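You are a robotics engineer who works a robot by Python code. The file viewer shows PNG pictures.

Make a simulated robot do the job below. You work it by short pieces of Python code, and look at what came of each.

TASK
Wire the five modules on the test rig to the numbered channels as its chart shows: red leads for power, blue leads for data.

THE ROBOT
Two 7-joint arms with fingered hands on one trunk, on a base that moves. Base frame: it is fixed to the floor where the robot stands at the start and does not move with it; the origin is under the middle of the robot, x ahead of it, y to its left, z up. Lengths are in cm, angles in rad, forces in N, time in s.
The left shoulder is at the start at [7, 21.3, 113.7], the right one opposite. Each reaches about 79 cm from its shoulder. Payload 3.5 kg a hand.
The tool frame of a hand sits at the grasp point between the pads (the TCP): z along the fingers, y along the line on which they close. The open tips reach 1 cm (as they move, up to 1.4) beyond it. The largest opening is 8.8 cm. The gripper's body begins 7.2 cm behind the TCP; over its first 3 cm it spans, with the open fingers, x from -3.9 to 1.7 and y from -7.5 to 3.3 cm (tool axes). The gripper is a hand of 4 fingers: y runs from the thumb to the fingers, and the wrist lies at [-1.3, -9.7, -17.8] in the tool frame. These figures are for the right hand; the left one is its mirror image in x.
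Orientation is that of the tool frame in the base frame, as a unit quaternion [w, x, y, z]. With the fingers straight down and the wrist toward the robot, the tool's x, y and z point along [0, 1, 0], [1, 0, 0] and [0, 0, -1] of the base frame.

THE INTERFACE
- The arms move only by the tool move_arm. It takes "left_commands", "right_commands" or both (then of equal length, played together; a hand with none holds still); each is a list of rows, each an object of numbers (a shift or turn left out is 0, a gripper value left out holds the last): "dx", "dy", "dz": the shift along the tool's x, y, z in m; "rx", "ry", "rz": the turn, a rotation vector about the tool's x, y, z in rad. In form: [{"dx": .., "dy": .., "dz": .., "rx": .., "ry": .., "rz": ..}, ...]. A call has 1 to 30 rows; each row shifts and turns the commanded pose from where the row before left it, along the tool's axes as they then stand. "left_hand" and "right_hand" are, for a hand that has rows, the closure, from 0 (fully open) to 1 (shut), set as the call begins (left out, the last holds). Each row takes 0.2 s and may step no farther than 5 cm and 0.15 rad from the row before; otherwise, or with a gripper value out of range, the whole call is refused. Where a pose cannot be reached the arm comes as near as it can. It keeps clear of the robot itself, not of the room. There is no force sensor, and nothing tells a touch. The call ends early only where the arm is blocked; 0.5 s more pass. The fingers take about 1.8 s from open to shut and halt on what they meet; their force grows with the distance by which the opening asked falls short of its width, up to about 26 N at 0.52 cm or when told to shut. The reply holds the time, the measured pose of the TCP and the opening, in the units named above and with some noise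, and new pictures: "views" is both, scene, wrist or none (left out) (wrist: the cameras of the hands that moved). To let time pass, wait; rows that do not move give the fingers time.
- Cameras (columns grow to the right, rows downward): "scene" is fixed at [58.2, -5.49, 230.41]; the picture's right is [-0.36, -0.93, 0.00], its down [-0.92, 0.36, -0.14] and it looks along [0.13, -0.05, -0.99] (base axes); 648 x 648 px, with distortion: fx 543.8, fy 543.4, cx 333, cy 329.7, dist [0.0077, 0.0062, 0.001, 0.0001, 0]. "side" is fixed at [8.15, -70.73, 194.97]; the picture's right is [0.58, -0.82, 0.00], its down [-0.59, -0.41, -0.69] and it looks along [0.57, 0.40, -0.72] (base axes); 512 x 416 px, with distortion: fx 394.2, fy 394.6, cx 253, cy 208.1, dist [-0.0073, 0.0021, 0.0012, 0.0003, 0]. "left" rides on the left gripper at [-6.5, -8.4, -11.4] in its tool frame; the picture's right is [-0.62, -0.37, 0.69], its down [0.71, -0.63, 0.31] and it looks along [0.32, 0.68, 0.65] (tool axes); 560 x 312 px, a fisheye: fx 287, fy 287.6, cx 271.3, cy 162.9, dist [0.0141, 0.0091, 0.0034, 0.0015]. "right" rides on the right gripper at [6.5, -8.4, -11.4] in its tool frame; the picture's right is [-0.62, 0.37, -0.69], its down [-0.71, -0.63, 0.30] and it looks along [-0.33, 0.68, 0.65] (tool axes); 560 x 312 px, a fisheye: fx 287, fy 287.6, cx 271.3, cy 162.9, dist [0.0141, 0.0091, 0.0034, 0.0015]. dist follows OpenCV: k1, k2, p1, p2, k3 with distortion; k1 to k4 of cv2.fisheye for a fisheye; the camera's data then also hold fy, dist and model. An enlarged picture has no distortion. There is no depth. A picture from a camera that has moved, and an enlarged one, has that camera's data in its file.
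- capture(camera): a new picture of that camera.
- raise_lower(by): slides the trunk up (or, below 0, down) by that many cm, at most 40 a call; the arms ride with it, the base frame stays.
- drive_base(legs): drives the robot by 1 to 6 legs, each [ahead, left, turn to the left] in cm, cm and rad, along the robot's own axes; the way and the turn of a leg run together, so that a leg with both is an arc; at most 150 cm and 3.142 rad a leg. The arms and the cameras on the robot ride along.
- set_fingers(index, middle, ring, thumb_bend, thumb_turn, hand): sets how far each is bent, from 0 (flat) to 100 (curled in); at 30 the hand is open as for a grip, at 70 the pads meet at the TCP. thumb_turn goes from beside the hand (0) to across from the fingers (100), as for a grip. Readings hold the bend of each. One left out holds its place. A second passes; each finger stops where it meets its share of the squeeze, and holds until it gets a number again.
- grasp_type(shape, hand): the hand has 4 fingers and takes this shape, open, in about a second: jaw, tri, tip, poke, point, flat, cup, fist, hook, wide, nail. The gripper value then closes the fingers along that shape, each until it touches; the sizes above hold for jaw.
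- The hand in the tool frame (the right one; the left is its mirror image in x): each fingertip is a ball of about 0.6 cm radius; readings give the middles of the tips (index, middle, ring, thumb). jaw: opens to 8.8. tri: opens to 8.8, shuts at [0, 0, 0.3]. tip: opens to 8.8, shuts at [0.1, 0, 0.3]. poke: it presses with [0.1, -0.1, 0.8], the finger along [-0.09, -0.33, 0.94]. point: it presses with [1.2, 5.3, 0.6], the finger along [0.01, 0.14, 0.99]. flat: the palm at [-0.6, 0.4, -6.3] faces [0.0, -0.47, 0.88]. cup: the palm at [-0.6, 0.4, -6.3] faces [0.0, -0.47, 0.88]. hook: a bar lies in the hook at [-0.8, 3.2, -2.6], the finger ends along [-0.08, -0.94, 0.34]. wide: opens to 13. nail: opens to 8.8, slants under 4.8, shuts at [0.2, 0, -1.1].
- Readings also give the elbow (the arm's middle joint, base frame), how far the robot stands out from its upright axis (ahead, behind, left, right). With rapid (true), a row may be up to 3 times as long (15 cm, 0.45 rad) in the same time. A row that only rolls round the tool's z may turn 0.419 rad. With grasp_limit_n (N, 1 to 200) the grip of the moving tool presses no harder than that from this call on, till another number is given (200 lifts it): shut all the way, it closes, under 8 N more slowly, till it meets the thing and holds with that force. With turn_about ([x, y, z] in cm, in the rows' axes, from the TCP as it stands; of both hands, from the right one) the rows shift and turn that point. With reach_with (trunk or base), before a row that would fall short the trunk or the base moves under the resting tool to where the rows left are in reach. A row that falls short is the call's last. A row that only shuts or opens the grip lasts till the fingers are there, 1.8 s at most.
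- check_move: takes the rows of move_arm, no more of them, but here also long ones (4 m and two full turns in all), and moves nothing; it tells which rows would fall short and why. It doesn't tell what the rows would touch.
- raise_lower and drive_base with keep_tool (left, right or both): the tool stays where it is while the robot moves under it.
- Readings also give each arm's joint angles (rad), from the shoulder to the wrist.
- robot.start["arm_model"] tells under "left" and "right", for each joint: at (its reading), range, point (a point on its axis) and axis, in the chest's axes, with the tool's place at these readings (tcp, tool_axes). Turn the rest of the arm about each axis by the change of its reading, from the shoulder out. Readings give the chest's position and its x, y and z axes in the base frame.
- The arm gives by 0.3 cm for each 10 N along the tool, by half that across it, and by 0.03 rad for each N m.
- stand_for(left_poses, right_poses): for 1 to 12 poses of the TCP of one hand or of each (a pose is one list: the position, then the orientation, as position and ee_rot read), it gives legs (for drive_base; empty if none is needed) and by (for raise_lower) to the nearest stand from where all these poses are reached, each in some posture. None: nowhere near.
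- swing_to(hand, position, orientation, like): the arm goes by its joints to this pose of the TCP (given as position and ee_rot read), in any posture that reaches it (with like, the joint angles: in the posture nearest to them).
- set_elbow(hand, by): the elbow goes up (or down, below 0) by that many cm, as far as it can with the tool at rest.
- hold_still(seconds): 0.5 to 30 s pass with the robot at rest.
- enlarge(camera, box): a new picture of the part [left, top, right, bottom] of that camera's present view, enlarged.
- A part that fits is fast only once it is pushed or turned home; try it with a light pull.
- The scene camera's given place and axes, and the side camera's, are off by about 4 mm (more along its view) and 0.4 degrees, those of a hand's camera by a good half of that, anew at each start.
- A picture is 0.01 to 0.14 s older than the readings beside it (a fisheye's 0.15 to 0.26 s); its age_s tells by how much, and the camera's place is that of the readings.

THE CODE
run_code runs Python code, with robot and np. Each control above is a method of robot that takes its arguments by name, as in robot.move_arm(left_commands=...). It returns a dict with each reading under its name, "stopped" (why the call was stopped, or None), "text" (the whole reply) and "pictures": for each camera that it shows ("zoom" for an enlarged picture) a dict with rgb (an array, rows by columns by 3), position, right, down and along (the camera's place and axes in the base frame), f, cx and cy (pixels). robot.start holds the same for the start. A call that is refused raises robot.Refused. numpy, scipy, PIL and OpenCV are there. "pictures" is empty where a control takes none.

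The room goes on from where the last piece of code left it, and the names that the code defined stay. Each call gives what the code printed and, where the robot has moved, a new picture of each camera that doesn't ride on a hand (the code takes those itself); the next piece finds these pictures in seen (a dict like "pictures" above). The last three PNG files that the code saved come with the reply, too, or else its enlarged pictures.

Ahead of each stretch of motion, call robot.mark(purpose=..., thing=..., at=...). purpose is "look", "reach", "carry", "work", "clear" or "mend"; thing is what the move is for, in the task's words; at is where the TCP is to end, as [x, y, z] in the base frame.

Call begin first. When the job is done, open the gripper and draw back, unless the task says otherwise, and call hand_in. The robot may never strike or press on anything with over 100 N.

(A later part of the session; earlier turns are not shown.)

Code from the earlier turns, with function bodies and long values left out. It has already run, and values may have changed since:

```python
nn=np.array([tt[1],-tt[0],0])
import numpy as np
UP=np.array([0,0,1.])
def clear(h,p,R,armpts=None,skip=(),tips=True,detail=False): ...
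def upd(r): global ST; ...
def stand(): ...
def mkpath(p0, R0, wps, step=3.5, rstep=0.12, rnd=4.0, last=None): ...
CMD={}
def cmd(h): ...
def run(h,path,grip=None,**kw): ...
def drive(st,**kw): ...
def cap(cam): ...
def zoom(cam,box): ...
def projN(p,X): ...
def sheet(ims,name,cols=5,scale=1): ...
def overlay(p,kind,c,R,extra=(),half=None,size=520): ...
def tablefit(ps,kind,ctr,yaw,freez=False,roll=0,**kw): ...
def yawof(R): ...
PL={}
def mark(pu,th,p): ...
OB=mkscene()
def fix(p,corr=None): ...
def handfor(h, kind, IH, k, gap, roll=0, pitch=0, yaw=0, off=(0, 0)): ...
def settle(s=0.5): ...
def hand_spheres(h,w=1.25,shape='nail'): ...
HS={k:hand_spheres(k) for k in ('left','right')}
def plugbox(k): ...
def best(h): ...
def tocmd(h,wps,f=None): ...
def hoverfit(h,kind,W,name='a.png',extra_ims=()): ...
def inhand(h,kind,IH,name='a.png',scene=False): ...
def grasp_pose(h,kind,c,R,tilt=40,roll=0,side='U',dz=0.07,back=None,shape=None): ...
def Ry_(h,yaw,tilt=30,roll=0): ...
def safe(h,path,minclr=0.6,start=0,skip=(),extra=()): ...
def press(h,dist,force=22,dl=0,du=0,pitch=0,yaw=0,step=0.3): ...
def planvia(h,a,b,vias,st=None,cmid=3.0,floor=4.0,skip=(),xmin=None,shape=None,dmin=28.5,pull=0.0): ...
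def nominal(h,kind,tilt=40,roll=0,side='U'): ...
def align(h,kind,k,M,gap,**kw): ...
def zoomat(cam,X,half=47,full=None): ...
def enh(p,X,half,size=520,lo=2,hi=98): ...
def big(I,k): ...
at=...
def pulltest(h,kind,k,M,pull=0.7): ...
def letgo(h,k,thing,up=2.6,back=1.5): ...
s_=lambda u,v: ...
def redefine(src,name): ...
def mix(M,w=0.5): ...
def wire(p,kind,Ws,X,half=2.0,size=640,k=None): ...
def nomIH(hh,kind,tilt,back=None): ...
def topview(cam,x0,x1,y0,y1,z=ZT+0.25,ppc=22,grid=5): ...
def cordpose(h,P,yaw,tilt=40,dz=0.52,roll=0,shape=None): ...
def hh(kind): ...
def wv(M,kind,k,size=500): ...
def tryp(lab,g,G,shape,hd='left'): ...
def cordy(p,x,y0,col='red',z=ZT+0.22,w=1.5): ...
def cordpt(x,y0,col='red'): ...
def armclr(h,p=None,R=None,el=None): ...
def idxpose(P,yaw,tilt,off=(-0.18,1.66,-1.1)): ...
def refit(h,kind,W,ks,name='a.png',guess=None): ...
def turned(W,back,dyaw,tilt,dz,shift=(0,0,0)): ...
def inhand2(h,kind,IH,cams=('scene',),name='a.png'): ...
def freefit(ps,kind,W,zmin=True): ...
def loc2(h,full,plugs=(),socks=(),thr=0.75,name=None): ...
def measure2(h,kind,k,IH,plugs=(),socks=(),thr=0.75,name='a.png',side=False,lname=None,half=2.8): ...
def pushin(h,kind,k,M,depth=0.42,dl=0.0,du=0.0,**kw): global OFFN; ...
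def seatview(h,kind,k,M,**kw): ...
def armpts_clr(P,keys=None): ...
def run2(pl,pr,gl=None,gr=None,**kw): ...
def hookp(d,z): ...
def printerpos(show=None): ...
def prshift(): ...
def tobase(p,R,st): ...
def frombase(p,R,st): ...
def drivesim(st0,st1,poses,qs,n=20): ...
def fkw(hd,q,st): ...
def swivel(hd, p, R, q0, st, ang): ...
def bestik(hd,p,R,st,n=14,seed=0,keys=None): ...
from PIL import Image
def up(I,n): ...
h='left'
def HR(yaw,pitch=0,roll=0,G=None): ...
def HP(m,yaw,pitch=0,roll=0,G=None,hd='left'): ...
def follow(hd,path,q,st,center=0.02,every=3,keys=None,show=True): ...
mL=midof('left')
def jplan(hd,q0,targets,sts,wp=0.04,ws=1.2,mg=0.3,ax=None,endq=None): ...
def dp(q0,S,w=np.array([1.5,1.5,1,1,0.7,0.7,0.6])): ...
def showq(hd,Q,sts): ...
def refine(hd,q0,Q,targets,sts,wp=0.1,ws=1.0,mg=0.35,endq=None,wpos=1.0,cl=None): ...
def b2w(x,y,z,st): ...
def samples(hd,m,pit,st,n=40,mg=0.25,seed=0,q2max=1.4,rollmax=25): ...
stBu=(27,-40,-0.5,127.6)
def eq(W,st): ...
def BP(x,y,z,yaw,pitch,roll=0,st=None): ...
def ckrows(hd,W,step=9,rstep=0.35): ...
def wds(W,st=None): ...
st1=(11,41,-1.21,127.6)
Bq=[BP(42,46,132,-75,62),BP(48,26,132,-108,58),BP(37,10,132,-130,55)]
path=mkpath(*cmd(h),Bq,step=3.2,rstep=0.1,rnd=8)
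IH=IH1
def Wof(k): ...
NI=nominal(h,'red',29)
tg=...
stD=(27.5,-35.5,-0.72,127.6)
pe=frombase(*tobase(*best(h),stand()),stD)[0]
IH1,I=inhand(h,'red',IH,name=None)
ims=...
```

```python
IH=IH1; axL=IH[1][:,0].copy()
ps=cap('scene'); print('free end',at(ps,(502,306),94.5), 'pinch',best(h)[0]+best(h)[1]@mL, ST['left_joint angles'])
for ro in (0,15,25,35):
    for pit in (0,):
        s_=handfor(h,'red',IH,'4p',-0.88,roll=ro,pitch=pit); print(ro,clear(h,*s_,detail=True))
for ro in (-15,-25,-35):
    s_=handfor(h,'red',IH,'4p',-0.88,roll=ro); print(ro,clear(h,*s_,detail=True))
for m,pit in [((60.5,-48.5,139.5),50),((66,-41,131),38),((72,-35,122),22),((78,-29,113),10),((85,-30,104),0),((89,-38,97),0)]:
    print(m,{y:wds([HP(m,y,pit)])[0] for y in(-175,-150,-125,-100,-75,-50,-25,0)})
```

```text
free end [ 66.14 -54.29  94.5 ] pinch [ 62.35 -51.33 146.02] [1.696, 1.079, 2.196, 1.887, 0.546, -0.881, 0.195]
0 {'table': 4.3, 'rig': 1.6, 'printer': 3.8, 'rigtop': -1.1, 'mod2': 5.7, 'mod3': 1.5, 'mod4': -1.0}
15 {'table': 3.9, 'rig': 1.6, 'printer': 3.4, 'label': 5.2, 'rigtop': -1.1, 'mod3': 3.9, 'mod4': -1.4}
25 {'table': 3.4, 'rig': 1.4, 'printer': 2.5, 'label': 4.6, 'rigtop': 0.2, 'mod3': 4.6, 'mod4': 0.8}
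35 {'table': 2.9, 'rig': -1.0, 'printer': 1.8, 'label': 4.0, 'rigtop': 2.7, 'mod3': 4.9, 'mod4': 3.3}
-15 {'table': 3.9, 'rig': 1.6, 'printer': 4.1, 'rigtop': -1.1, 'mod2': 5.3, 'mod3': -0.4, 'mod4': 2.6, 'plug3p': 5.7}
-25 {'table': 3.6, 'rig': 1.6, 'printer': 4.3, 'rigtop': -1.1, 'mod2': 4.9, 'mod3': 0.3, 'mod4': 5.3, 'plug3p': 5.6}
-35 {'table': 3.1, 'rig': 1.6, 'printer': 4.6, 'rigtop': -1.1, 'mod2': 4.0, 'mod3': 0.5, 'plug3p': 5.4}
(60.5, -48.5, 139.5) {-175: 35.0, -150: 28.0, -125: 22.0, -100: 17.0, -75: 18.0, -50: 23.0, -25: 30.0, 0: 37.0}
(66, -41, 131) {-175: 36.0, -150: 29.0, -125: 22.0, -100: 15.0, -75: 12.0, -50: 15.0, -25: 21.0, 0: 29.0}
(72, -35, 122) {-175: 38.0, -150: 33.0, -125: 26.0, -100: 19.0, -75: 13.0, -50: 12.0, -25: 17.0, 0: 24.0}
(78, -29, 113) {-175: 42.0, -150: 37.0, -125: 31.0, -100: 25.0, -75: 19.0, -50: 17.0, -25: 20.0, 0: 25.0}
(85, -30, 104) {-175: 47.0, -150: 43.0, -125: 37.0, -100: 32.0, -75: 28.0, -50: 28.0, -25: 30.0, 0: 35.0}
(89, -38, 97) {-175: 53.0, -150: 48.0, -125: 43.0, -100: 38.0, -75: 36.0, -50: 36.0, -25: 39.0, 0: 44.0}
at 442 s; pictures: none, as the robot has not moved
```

```python
GI=Ry_(h,0,20)
Wl=[HP((58,-47,140.5),-170,55,G=GI),HP((63,-41,131),-165,46,G=GI),HP((70,-35,122),-150,36,G=GI)]
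Wm=[HP((78,-29.5,113),-130,25,G=GI),HP((85,-30,103),-78,14,G=GI),HP((88.5,-38,97),-25,8,G=GI)]
t=handfor(h,'red',IH,'4p',1.0,pitch=-7); print(clear(h,*t,detail=True),clear(h,*handfor(h,'red',IH,'4p',-0.88,pitch=-7),detail=True),(t[1]@IH[1])[:,0])
Wall=Wl+Wm+[(t[0]-nn*0.3+UP*2.5,t[1]),t]
print(ckrows(h,Wall)); print(wds(mkpath(*cmd(h),Wall,step=5,rstep=0.2)))
path=mkpath(*cmd(h),Wl,step=2.2,rstep=0.08,rnd=3); print(len(path))
safe(h,path,minclr=3)
mark('carry','red lead to channel 4',path[-1][0]); run(h,path); settle()
print(ST['left_joint angles'],ST['left_elbow']); IH1,I=inhand(h,'red',IH,name=None)
Image.fromarray(topview('scene',52,100,-65,-10,ppc=18)).save('a.png')
```

```text
{'table': 3.9, 'rig': 3.5, 'printer': 1.4, 'label': 3.4, 'rigtop': 2.3, 'mod3': 2.9, 'mod4': 1.8} {'table': 3.9, 'rig': 1.6, 'printer': 2.8, 'label': 4.7, 'rigtop': 0.4, 'mod3': 1.7, 'mod4': -0.1} [ 0.99 -0.08  0.12]
(14, 'every row is in reach')
[37.0, 33.0, 31.0, 31.0, 30.0, 31.0, 31.0, 32.0, 33.0, 33.0, 32.0, 31.0, 30.0, 29.0, 29.0, 29.0, 31.0, 33.0, 37.0, 41.0, 46.0, 49.0, 50.0]
17
left 17 rows; worst clr (12.69, 'support', 0) min margin 0.27 max err 0.00 q [ 1.91  1.87  1.61  2.19  0.92 -0.83 -0.73] elbow [ 61.25   2.03 125.9 ]
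every row is in reach
left t=446.8 at [ 69.46 -35.46 121.28] err [ 0.2  -0.03  0.06] rot err deg [-0.02 -0.22 -0.03] open 0.72
[1.442, 1.904, 1.929, 2.21, 0.679, -0.852, -0.675] [60.06, 2.42, 129.69]
fit n [61] med|r| 0.002 inl 0.98
in hand: pinch at [-2.27  0.04 -0.01] tilt 19.7 yaw 0.8 roll 0.3 bias -0.007
at 448 s; pictures: scene, side, a.png
```

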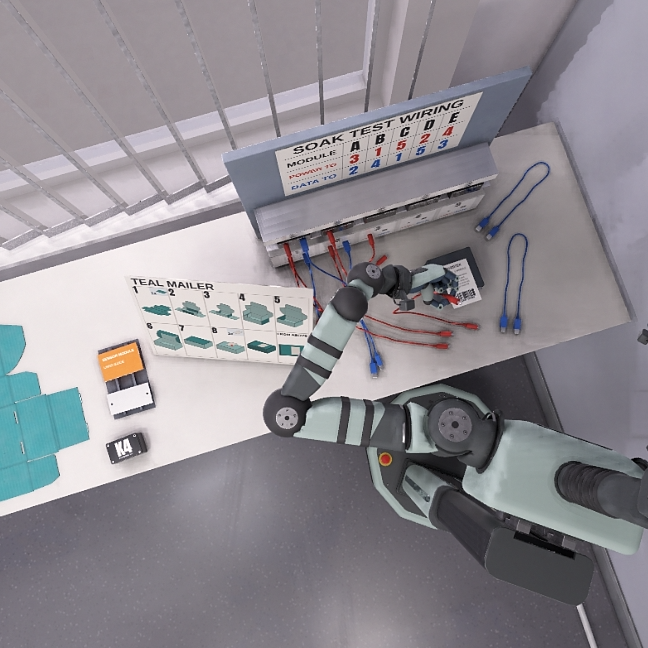

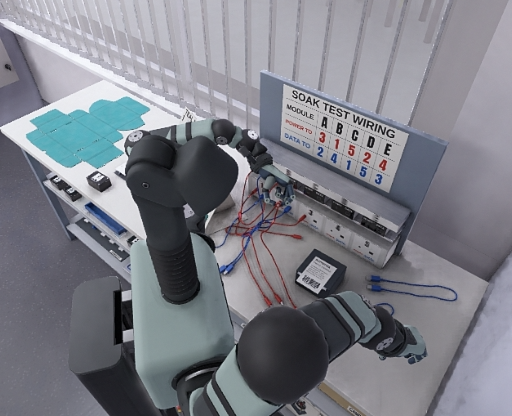

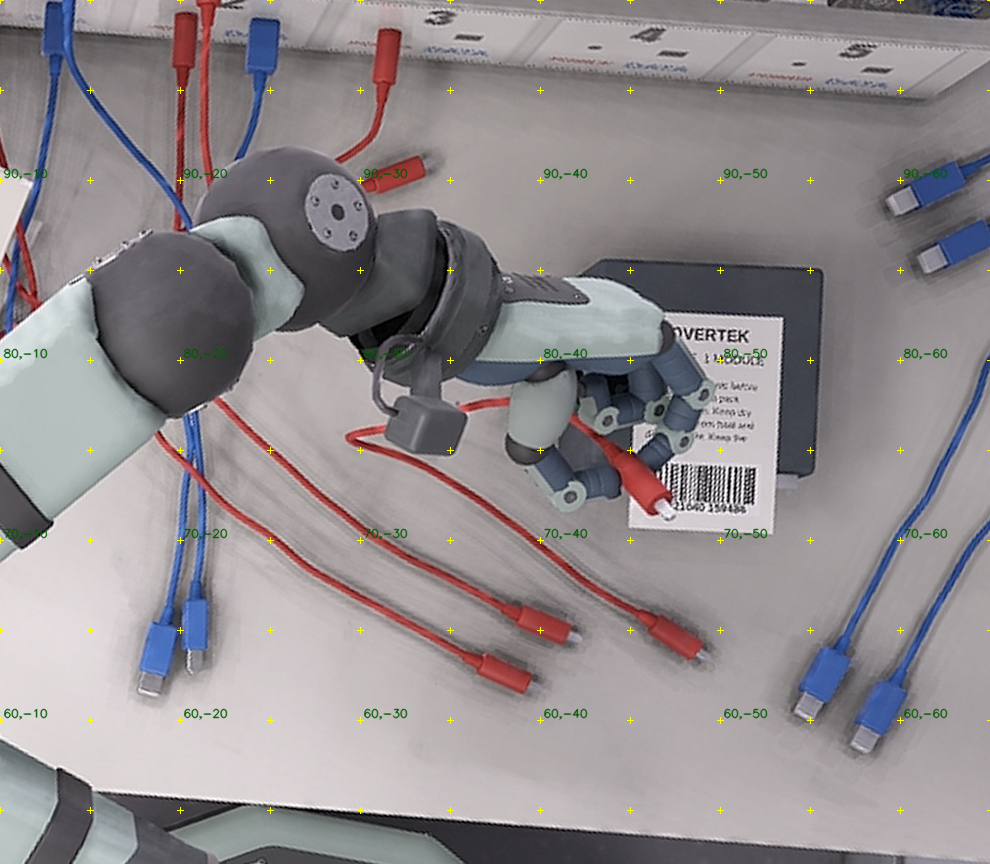

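```python
IH=IH1; axL=IH[1][:,0].copy(); KW=dict(pitch=-8,roll=-5)
t=handfor(h,'red',IH,'4p',0.9,**KW); print(clear(h,*t,detail=True),clear(h,*handfor(h,'red',IH,'4p',-0.88,**KW),detail=True))
Wall=Wm+[(t[0]-nn*0.2+UP*3.0,t[1]),t]
path=mkpath(*cmd(h),tocmd(h,Wall),step=2.4,rstep=0.11,rnd=2.5); print(len(path))
safe(h,path,minclr=0.8,extra=[(path[-1][0]+nn*2.5,path[-1][1])])
mark('carry','red lead to channel 4',t[0]); run(h,path); settle()
print(ST['left_joint angles'],ST['left_elbow'])
M=measure2(h,'red','4p',IH,plugs=['3p','2d','2p'],socks=['4p','3d','4d'],lname='b.png')
```

```text
{'table': 3.8, 'rig': 3.6, 'printer': 1.5, 'label': 3.5, 'rigtop': 2.8, 'mod3': 2.7, 'mod4': 2.5, 'plug3p': 5.9} {'table': 3.8, 'rig': 1.8, 'printer': 2.8, 'label': 4.6, 'rigtop': 1.0, 'mod3': 1.2, 'mod4': 0.9, 'plug3p': 5.9}
28
left 28 rows; worst clr (1.32, 'printer', 27) min margin 0.20 max err 0.00 q [ 1.7   0.09  0.2   1.28  0.96 -0.22  1.96] elbow [ 70.6  -41.33 128.96]
every row is in reach
left t=454.3 at [ 92.38 -41.43  89.71] err [ 0.15 -0.09  0.19] rot err deg [ 0.33 -0.13 -0.04] open 0.72
[1.634, 0.244, 0.52, 1.194, 1.216, -0.016, 1.775] [72.33, -37.81, 127.28]
loc2 [('3p', 61, 0.017), ('2d', 64, 0.009), ('2p', 60, 0.042), ('4p', array([ 0., -0.])), ('3d', array([0.01, 0.01])), ('4d', array([ 0.  , -0.01]))] shift [ 0.14 -0.1  -0.06] rot [ 0.07 -0.01 -0.08]
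wrist tip vs 4p : depth -0.84 left -0.15 up -0.05 | yaw -0.6 pitch 6.0 roll -4.9 | face gap 1.72
fit n [59, 49] med|r| 0.006 inl 0.98
in hand: pinch at [-2.25  0.01  0.02] tilt 19.3 yaw -1.3 roll 0.3 bias -0.011
both  tip vs 4p : depth -0.88 left -0.22 up 0.07 | yaw -2.1 pitch 8.5 roll -4.7 | face gap 1.75
at 455 s; pictures: scene, side, b.png, a.png
```

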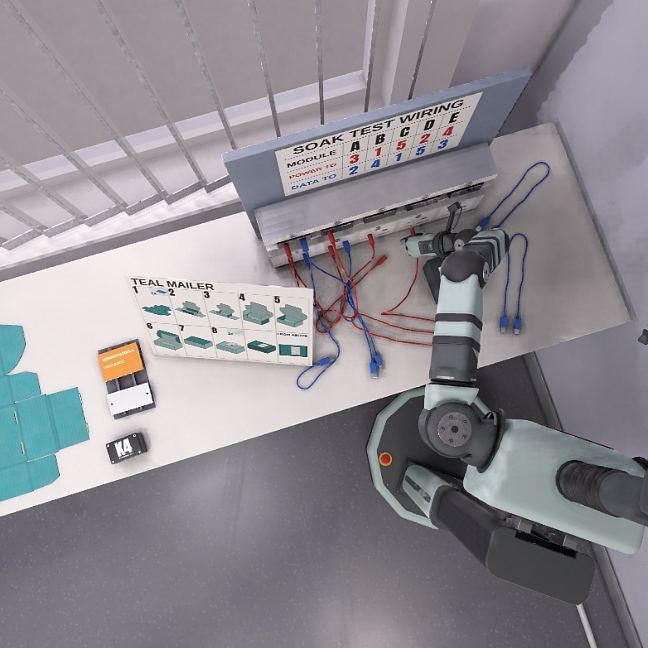

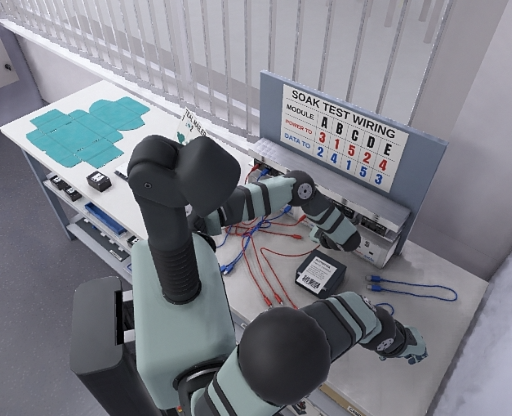

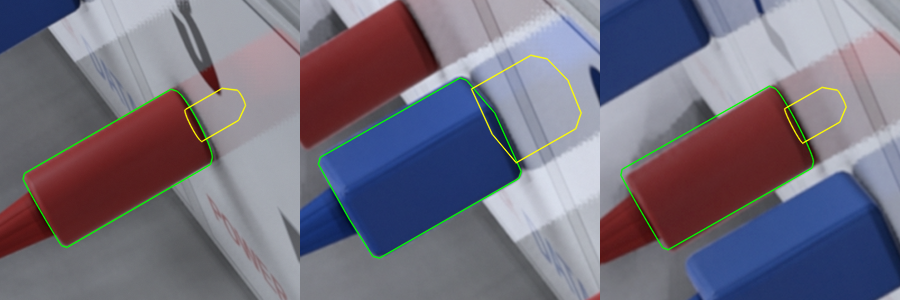

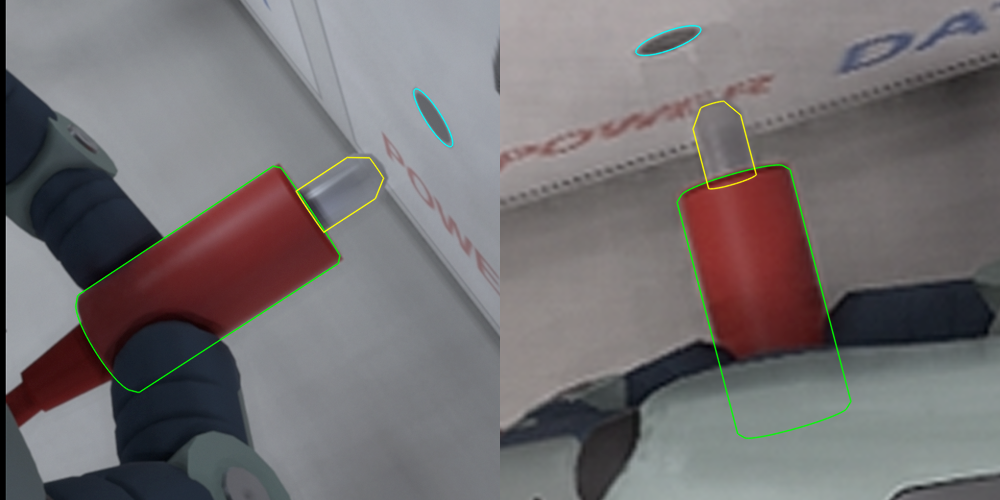

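```python
k='4p'; KM=dict(plugs=['3p','2d'],socks=['4p','3d','4d'])
align(h,'red',k,M,0.2,pitch=-6,roll=-5)
M=measure2(h,'red',k,M['IHb'],**KM)
```

```text
seated clr {'table': 3.9, 'rig': 1.7, 'printer': 3.1, 'label': 5.3, 'rigtop': 0.2, 'mod3': 0.6, 'mod4': 0.4, 'plug3p': 5.9}
left t=455.7 at [ 93.02 -41.32  89.56] err [ 0.18 -0.04 -0.02] rot err deg [ 0.08 -0.29 -0.2 ] open 0.72
loc2 [('3p', 60, 0.013), ('2d', 64, 0.019), ('4p', array([-0.  , -0.01])), ('3d', array([0., 0.])), ('4d', array([0., 0.]))] shift [ 0.06 -0.04  0.01] rot [-0.03  0.03 -0.06]
wrist tip vs 4p : depth -0.21 left 0.02 up -0.10 | yaw 0.2 pitch 5.7 roll -5.5 | face gap 1.09
fit n [59, 47] med|r| 0.006 inl 0.96
in hand: pinch at [-2.26  0.03 -0.01] tilt 19.7 yaw -1.0 roll 0.3 bias -0.012
both  tip vs 4p : depth -0.23 left 0.00 up -0.08 | yaw 0.1 pitch 5.9 roll -5.5 | face gap 1.10
at 456 s; pictures: scene, side, a.png
```

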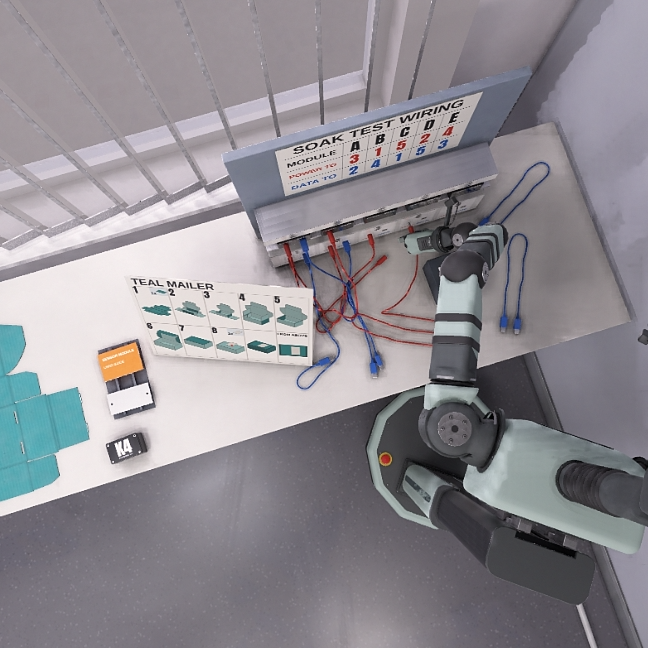

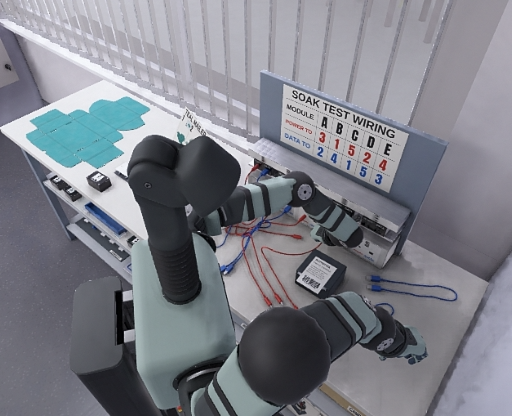

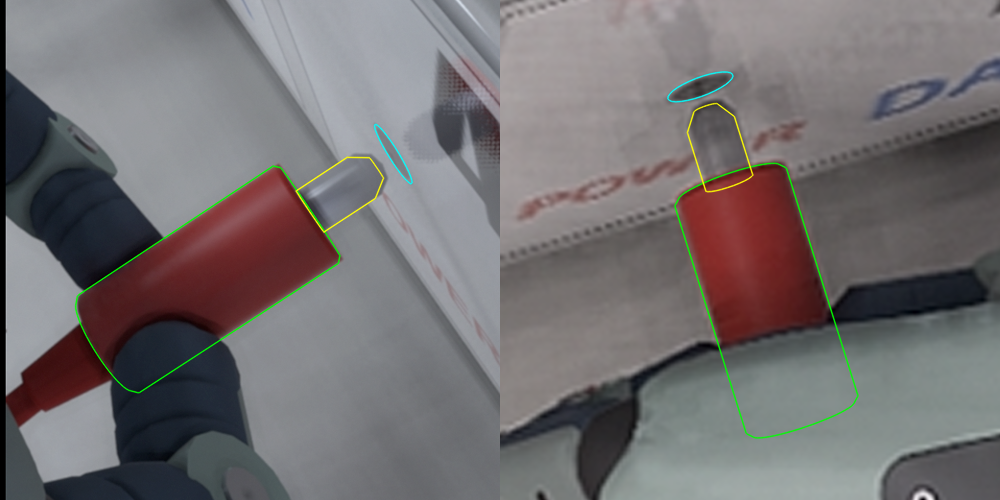

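```python
M=pushin(h,'red',k,M,0.45,0,0.03,**KM)
```

```text
left t=457.6 at [ 93.49 -41.18  89.7 ] err [-0.03  0.16  0.01] rot err deg [ 0.08 -0.29 -0.2 ] open 0.73
loc2 [('3p', 60, 0.011), ('2d', 64, 0.019), ('4p', array([-0.02, -0.  ])), ('3d', array([0.01, 0.01])), ('4d', array([ 0., -0.]))] shift [-0.01  0.05 -0.07] rot [-0.03  0.08  0.11]
wrist tip vs 4p : depth 0.24 left 0.14 up -0.24 | yaw 1.2 pitch 2.4 roll -5.6 | face gap 0.64
fit n [59, 43] med|r| 0.007 inl 0.97
in hand: pinch at [-2.06  0.08  0.05] tilt 21.1 yaw -1.2 roll 0.3 bias -0.012
both  tip vs 4p : depth 0.22 left 0.05 up -0.08 | yaw -0.2 pitch 4.4 roll -5.5 | face gap 0.66
load [ 0.05 -0.02 -0.04]
at 458 s; pictures: scene, side, a.png
```

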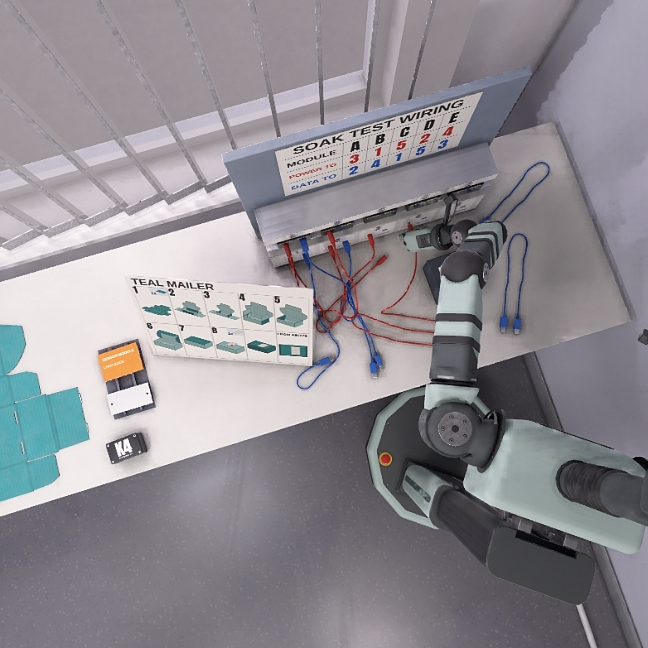

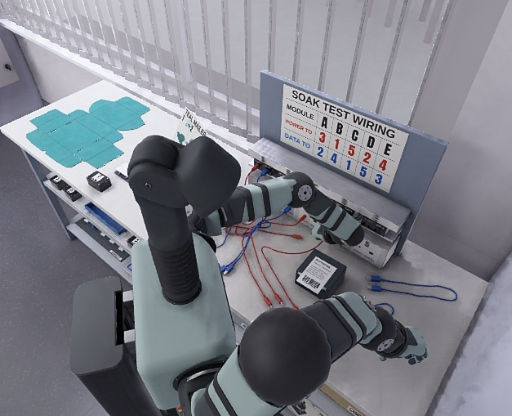

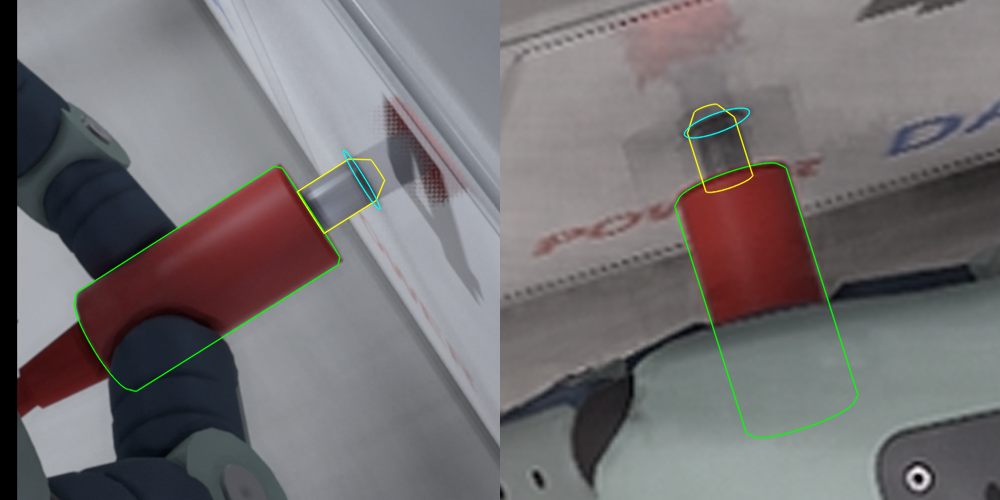

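```python
press(h,1.18,force=22,dl=-0.18,du=0.24,pitch=4.0)
M=seatview(h,'red',k,M,plugs=['3p','2d'],socks=['3d','4d'])
```

```text
left t=460.3 at [ 94.42 -41.47  89.91] err [-0.33  0.14 -0.04] rot err deg [0.23 0.18 0.2 ] open 0.63
loc2 [('3p', 60, 0.013), ('2d', 64, 0.015), ('3d', array([0.01, 0.01])), ('4d', array([ 0., -0.]))] shift [ 0.09 -0.11 -0.06] rot [-0.02  0.11  0.03]
wrist tip vs 4p : depth 0.87 left -0.09 up 0.19 | yaw -2.2 pitch 6.5 roll -5.2 | face gap 0.00
fit n [57, 42] med|r| 0.005 inl 0.95
in hand: pinch at [-1.87 -0.02  0.11] tilt 22.8 yaw -3.5 roll 0.2 bias -0.008
both  tip vs 4p : depth 0.87 left -0.05 up 0.11 | yaw -2.2 pitch 6.6 roll -5.2 | face gap 0.00
load [ 0.39 -0.13  0.03]
{'table': 4.1, 'rig': 1.4, 'printer': 3.1, 'label': 5.0, 'rigtop': 0.7, 'mod3': 0.9, 'mod4': 0.7, 'plug3p': 5.9}
at 461 s; pictures: scene, side, a.png
```

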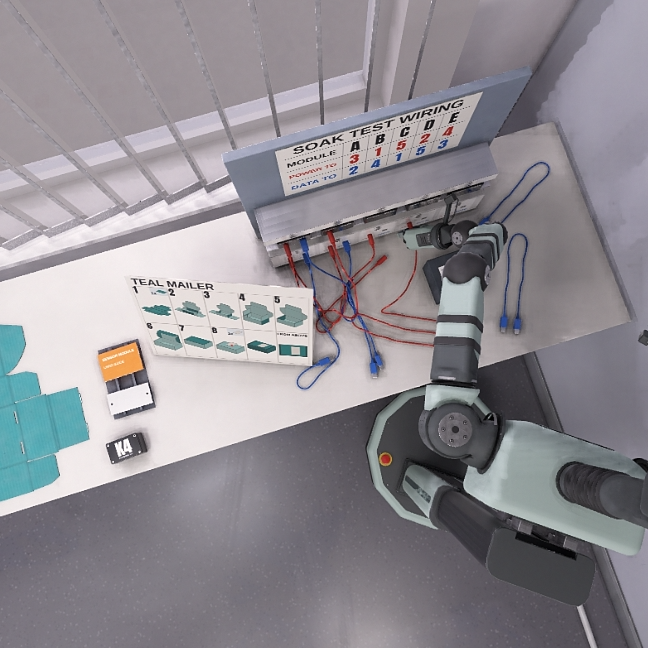

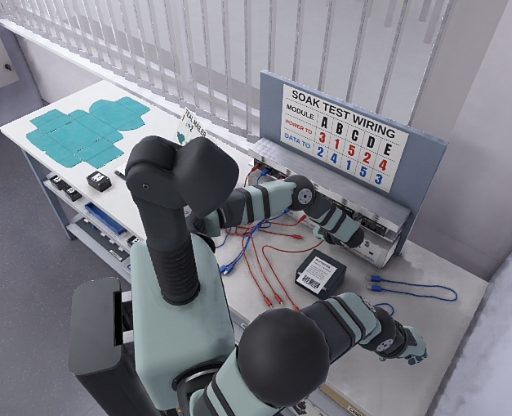

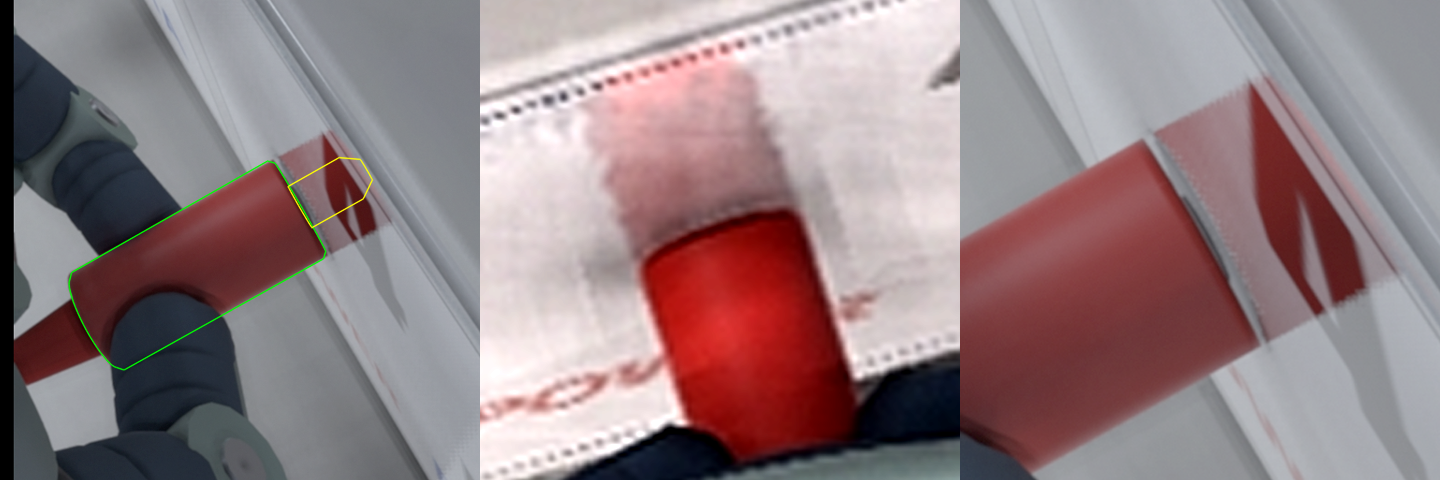

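```python
press(h,0.08,force=23,dl=-0.03,du=0.25)
M=seatview(h,'red',k,M,plugs=['3p','2d'],socks=['3d','4d'])
```

```text
left t=461.8 at [ 94.47 -41.48  90.01] err [-0.36  0.17 -0.19] rot err deg [0.26 0.29 0.08] open 0.63
loc2 [('3p', 60, 0.011), ('2d', 64, 0.017), ('3d', array([0.01, 0.01])), ('4d', array([ 0.  , -0.01]))] shift [ 0.05 -0.05 -0.07] rot [-0.05  0.03 -0.03]
wrist tip vs 4p : depth 0.91 left -0.15 up 0.27 | yaw -2.6 pitch 5.1 roll -5.2 | face gap -0.03
fit n [56, 40] med|r| 0.005 inl 0.95
in hand: pinch at [-1.91  0.01  0.07] tilt 27.6 yaw -1.2 roll 0.0 bias -0.010
both  tip vs 4p : depth 0.90 left -0.02 up 0.04 | yaw -0.4 pitch 1.4 roll -5.4 | face gap -0.02
load [ 0.49 -0.11  0.14]
{'table': 4.3, 'rig': 1.4, 'printer': 3.2, 'label': 5.2, 'rigtop': 0.6, 'mod2': 5.9, 'mod3': 0.9, 'mod4': 0.7}
at 462 s; pictures: scene, side, a.png
```

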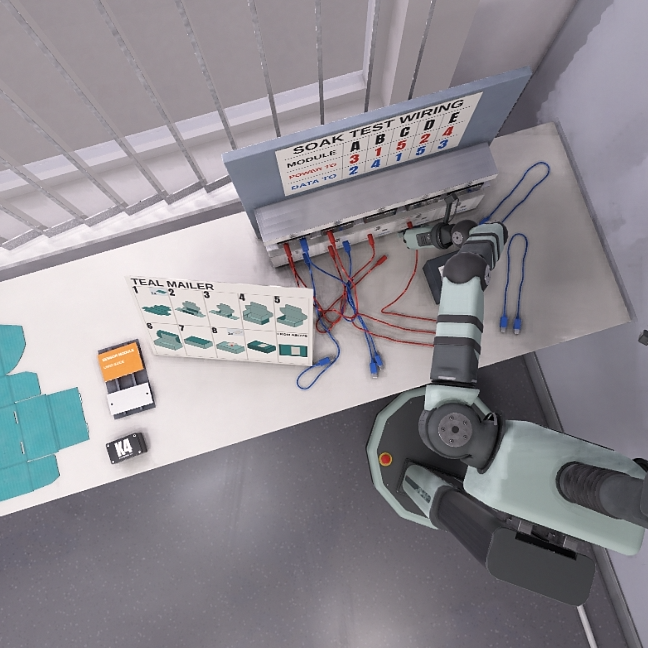

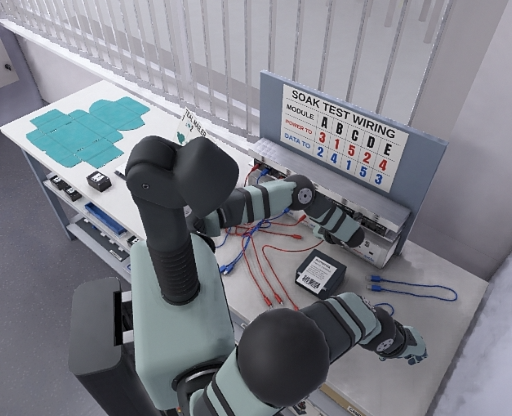

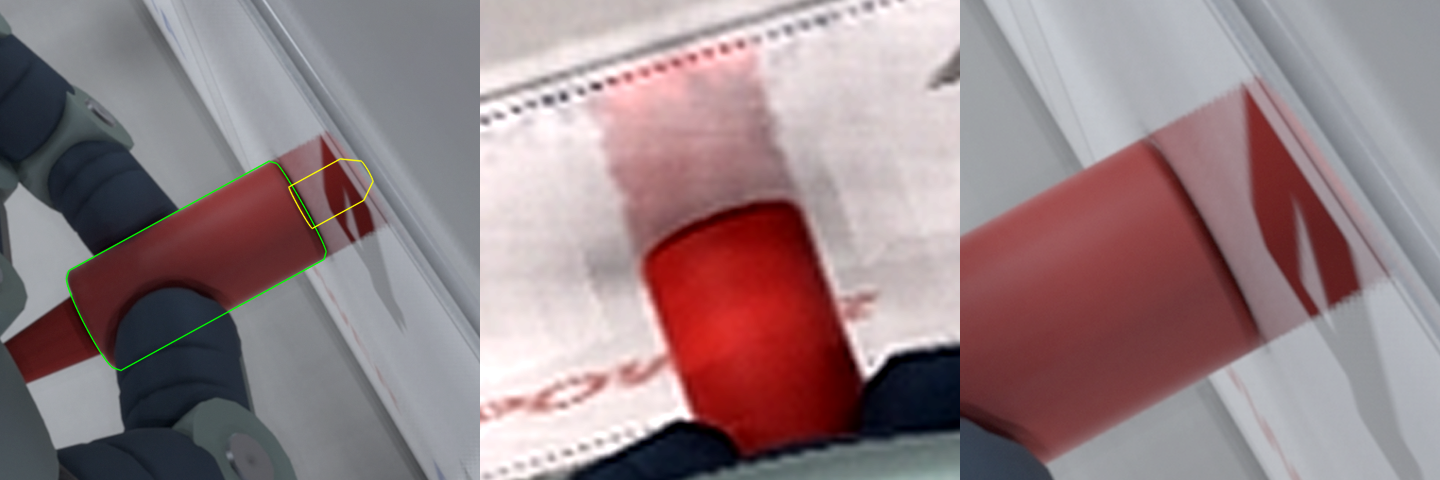

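```python
pulltest(h,'red',k,M,pull=0.7)
```

```text
left t=463.9 at [ 93.82 -41.41  90.27] err [0.17 0.06 0.12] rot err deg [ 0.22 -0.04  0.21] open 0.74
hand moved [-0.8   0.06  0.09]
at 464 s; pictures: scene, side, a.png
```

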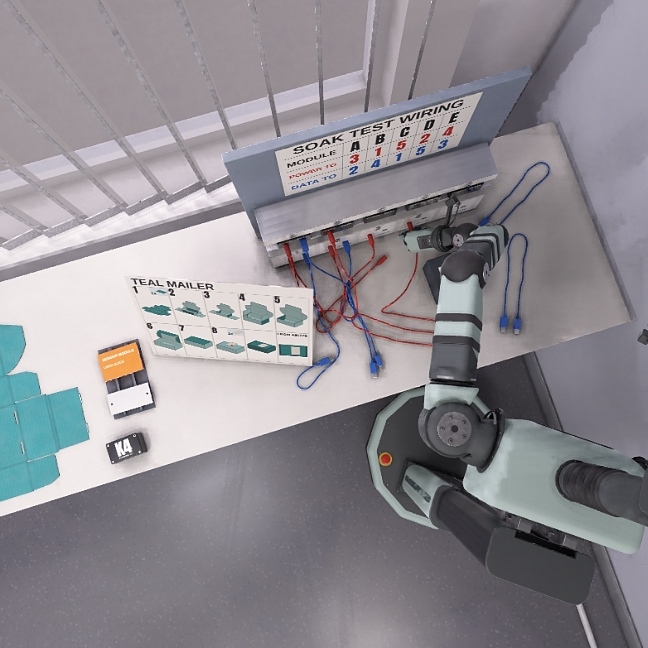

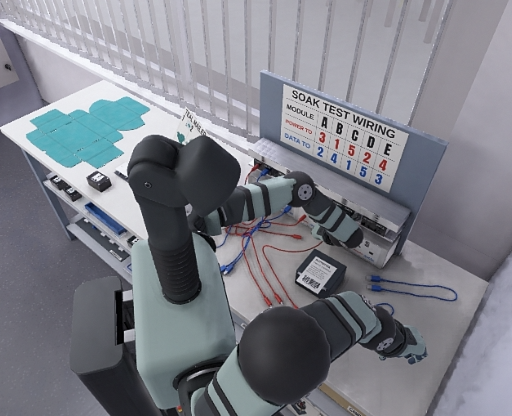

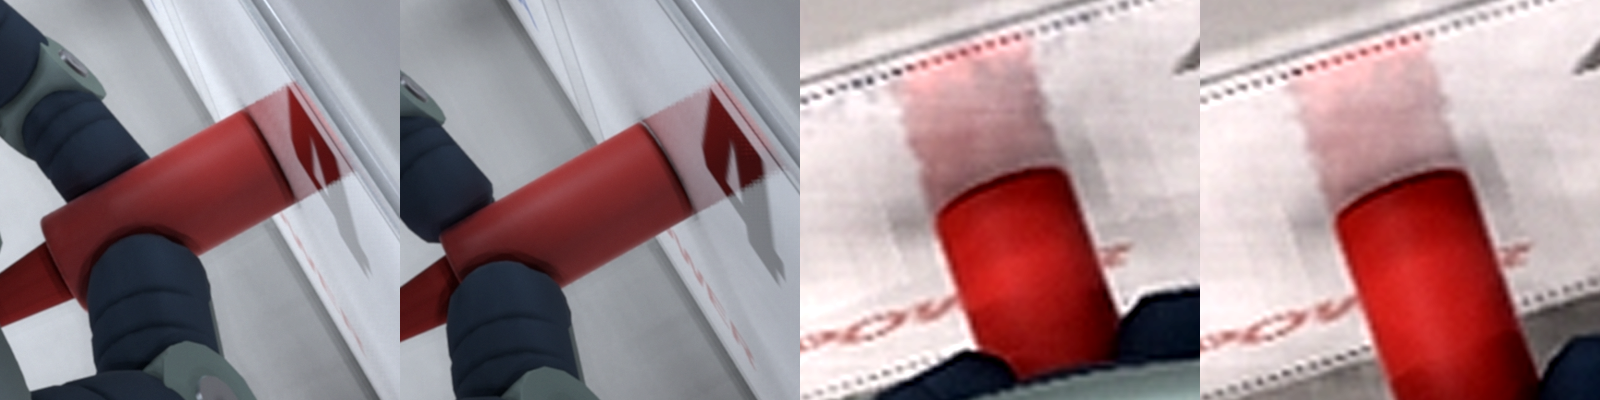

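```python
letgo(h,k,'red lead in channel 4',up=2.8,back=0.8)
# right-hand clearances for the lower data sockets with D POWER filled
sv=ST['right_shape']; ST['right_shape']='tip'; HS['right']=hand_spheres('right',1.4,'tip'); plugbox('Dp'); plugbox('5p')
for kk in('3d','4d','5d'):
    for tl in (32,40): print(kk,tl,clear('right',*handfor('right','blue',nominal('right','blue',tl),kk,-1.3),detail=True))
ST['right_shape']=sv; OB.pop('plugDp'); OB.pop('plug5p')
sc=zoomat('scene',PL['r2f'][0],54); W=tablefit([sc],'red',PL['r2f'][0]-PL['r2f'][1][:,0]*1.4,yawof(PL['r2f'][1])); print(W[0]-PL['r2f'][0]); PL['r2f']=W
g,G=grasp_pose(h,'red',*W,tilt=28,dz=-0.05,back=2.1); print(clear(h,g,G,detail=True,tips=False))
sheet([overlay(sc,'red',*W,size=520,half=6),topview('scene',70,100,-50,-15,ppc=17)],'a.png',2)
```

```text
open 1.88 tips [-0.2, 1.5, -1.02] [-0.15, -1.64, -1.2] None
left t=466.9 at [ 93.01 -41.4   93.04] err [0.16 0.   0.09] rot err deg [0.14 0.07 0.07] open 1.9
3d 32 {'table': 4.4, 'rig': 1.4, 'rigtop': 2.2, 'mod1': 1.7, 'mod2': 3.1, 'mod3': 5.9, 'plug3p': 0.6, 'plugBp': 4.5, 'plug4p': 2.9, 'plugDp': 5.8}
3d 40 {'table': 4.4, 'rig': 1.4, 'printer': 5.6, 'rigtop': 4.2, 'mod1': 3.7, 'mod2': 4.6, 'plug3p': 0.6, 'plugBp': 4.6, 'plug4p': 2.8}
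4d 32 {'table': 4.4, 'rig': 1.4, 'printer': 2.8, 'label': 4.8, 'rigtop': 2.2, 'mod2': 1.7, 'mod3': 3.1, 'mod4': 5.9, 'plug4p': 0.6, 'plugDp': 2.5, 'plug5p': 2.9}
4d 40 {'table': 4.4, 'rig': 1.4, 'printer': 1.7, 'label': 3.6, 'rigtop': 4.2, 'mod2': 3.7, 'mod3': 4.6, 'plug4p': 0.6, 'plugDp': 3.6, 'plug5p': 2.8}
5d 32 {'table': 4.4, 'rig': 1.4, 'printer': 3.2, 'label': 4.7, 'rigtop': 2.2, 'mod3': 1.7, 'mod4': 3.1, 'plugDp': 4.5, 'plug5p': 0.6}
5d 40 {'table': 4.4, 'rig': 1.4, 'printer': 2.0, 'label': 3.1, 'rigtop': 4.2, 'mod3': 3.7, 'mod4': 4.6, 'plugDp': 4.6, 'plug5p': 0.6}
fit n [74] med|r| 0.022 inl 0.86
red centre [ 90.16 -31.98  86.78] yaw -69.0 pitch 0.0
[-0.01 -0.01 -0.  ]
{'table': 0.3, 'rig': 3.4, 'plug3p': 0.9, 'plug2d': 3.3}
at 467 s; pictures: scene, side, a.png
```

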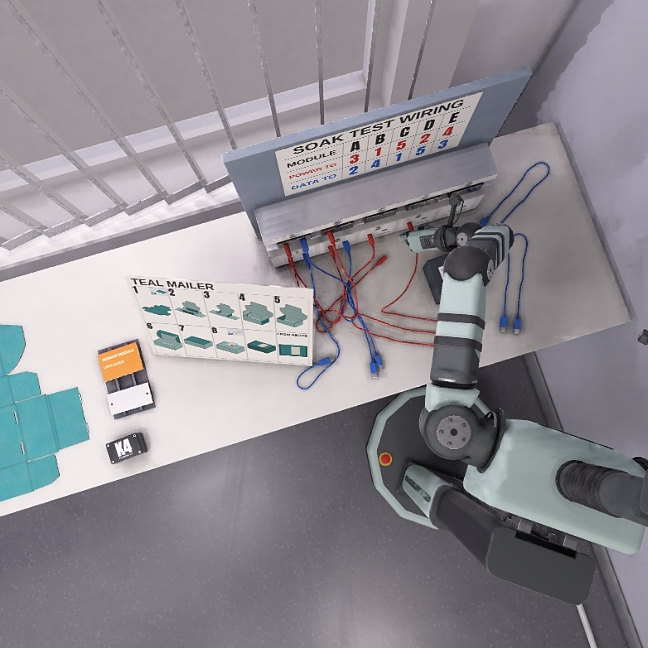

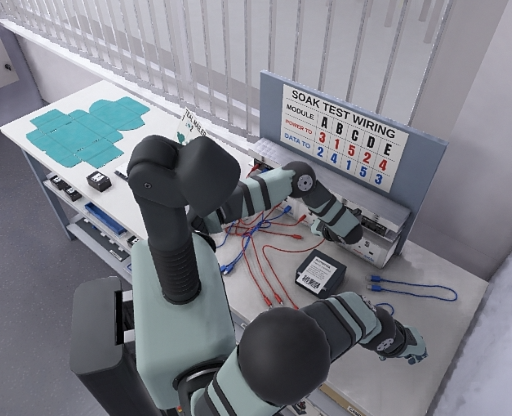

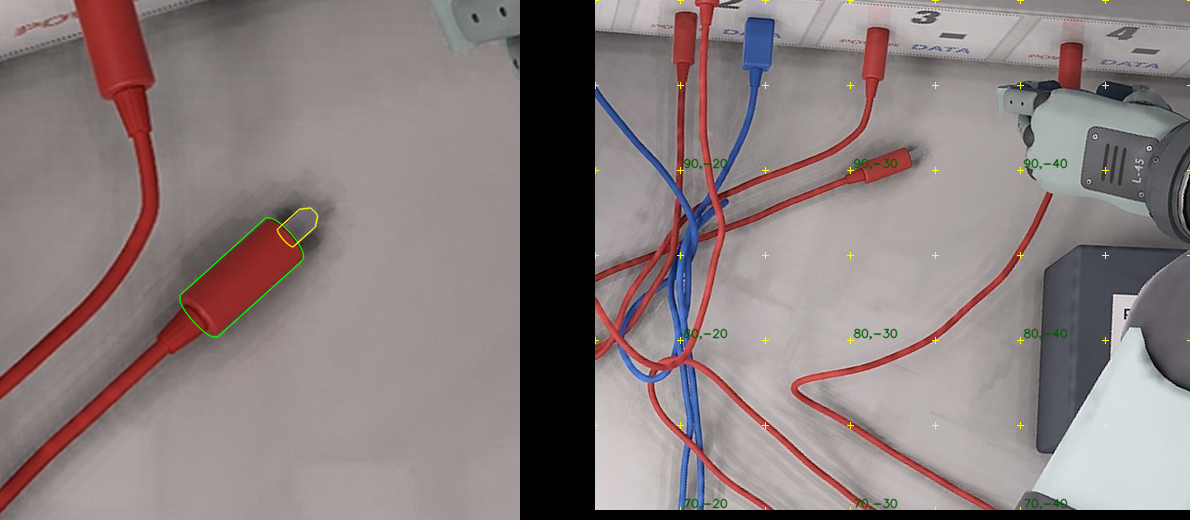

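```python
import cv2
def redmask(I,kind='red'):
    I=I.astype(float); r,g,b=I[...,0],I[...,1],I[...,2]
    return (r>1.6*g+5)&(r>1.5*b) if kind=='red' else (b>1.7*r+5)&(b>1.25*g)
def cordcloud(pics,box,kind='red',step=0.25):
    X=np.stack(np.meshgrid(*[np.arange(a,b,step) for a,b in box],indexing='ij'),-1).reshape(-1,3)
    for p in pics:
        m=redmask(p['rgb'],kind); m=cv2.erode(m.astype(np.uint8),np.ones((3,3),np.uint8))>0; uv=np.round(projN(fix(p),X)).astype(int); H,Wd=m.shape
        ok=(uv[:,0]>=0)&(uv[:,0]<Wd)&(uv[:,1]>=0)&(uv[:,1]<H); X=X[ok]; uv=uv[ok]; X=X[m[uv[:,1],uv[:,0]]]
    return X
c0=np.array([90.5,-28,89]); full=cap(h); pics=[zoomat('scene',c0,54),zoomat('side',c0,43),zoomat(h,c0,90,full)]
X=cordcloud(pics,[(86,95),(-35,-22),(86.2,92)],step=0.15); print(len(X))
Y=(X-(W[0]-W[1][:,0]*2.1))@W[1]
for a in np.arange(-8,2.1,1.0):
    s=Y[(abs(Y[:,0]-a)<0.2)&(Y[:,1]>0.8)]
    if len(s): print(a,np.round(np.median(s,0),1),len(s))
sheet([p['rgb'] for p in pics],'a.png',3)
```

```text
503
-8.0 [-8.   1.2  3.6] 6
0.0 [0.1 3.  4.2] 24
1.0 [1.  4.5 4.5] 157
at 467 s; pictures: a.png
```

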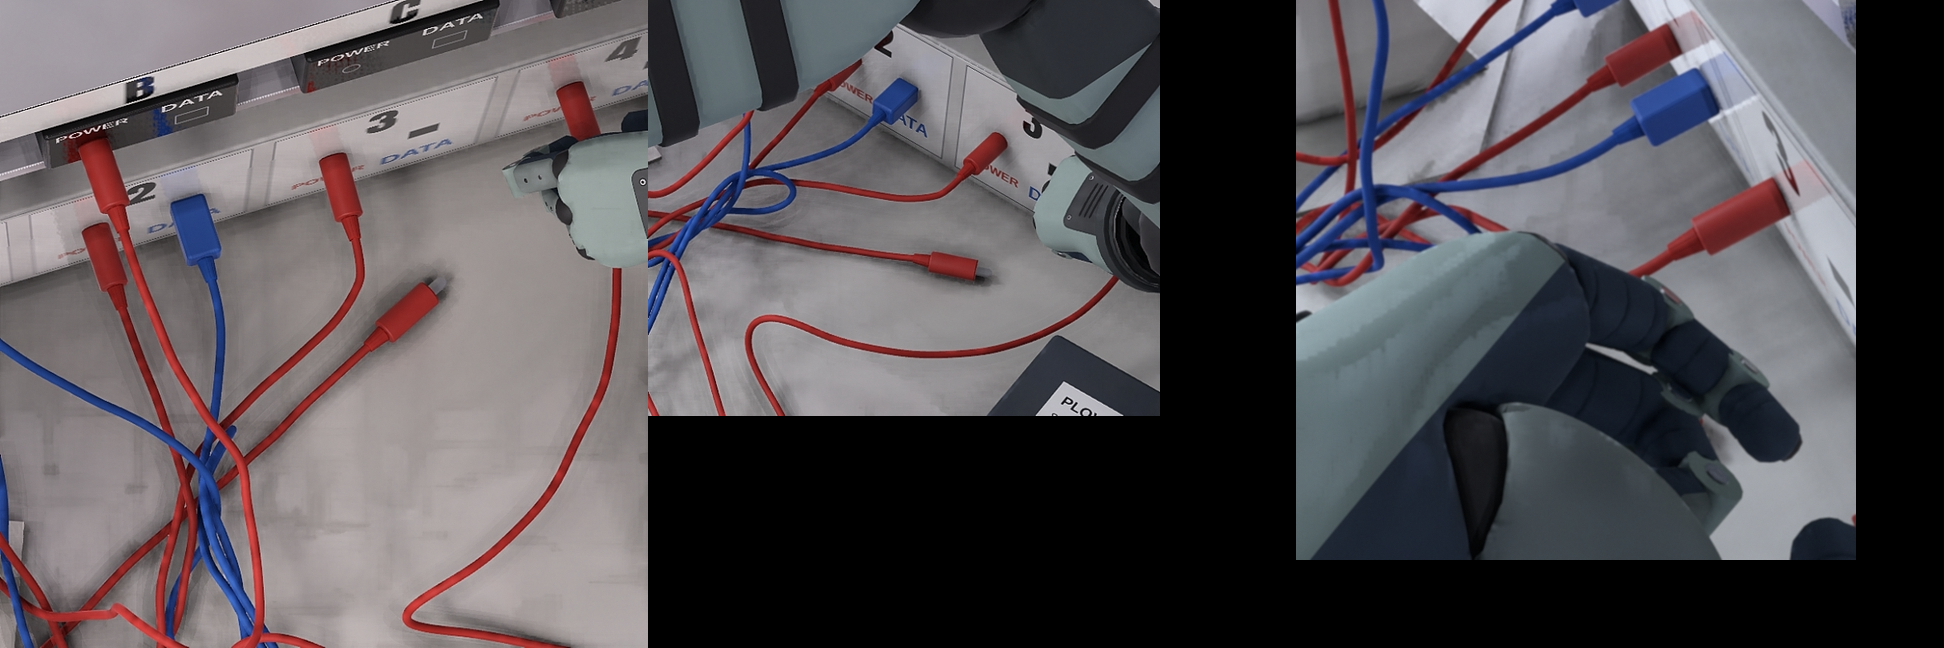

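```python
W=PL['r2f']; g,G=grasp_pose(h,'red',*W,tilt=28,dz=-0.05,back=2.1); side=W[1][:,1]
hov=(g-side*3.0+UP*2.2,G); a=best(h)
V=planvia(h,a,hov,[(np.array([89.5,-38,95.0]),Ry_(h,-40,27))],cmid=2.0)
path=mkpath(*cmd(h),tocmd(h,V+[(hov[0]+UP*2.0-side*0.5,G),hov]),step=2.2,rstep=0.12,rnd=1.5)
safe(h,path,minclr=0.6,extra=tocmd(h,[(g,G)]))
mark('reach','free end of the red lead from channel 2',g); run(h,path,grip=0.78); settle()
W,full=hoverfit(h,'red',W,extra_ims=[zoomat('side',W[0],43)['rgb'],zoomat('scene',W[0],54)['rgb']])
```

```text
plan: len 30 min clr-need -0.0 wrist dist 37.8..46.6
[array([ 91.16, -38.72,  91.55])]
left 12 rows; worst clr (2.14, 'plug4p', 2) min margin 0.46 max err 0.00 q [ 1.83  0.45 -0.26  1.95 -0.14  0.93  0.72] elbow [ 75.33 -30.52 132.07]
every row is in reach
left t=470.3 at [ 87.22 -32.79  87.74] err [ 0.08 -0.07  0.09] rot err deg [ 0.   -0.1  -0.05] open 2.06
fit n [55] med|r| 0.002 inl 1.00
camera shift [-0.08 -0.11  0.04] prior [-0.11 -0.03  0.07] dyaw -0.6 tips in plug frame [array([-1.95, -1.48,  1.88]), array([-1.86, -4.63,  2.  ])]
at 471 s; pictures: scene, side, a.png
```

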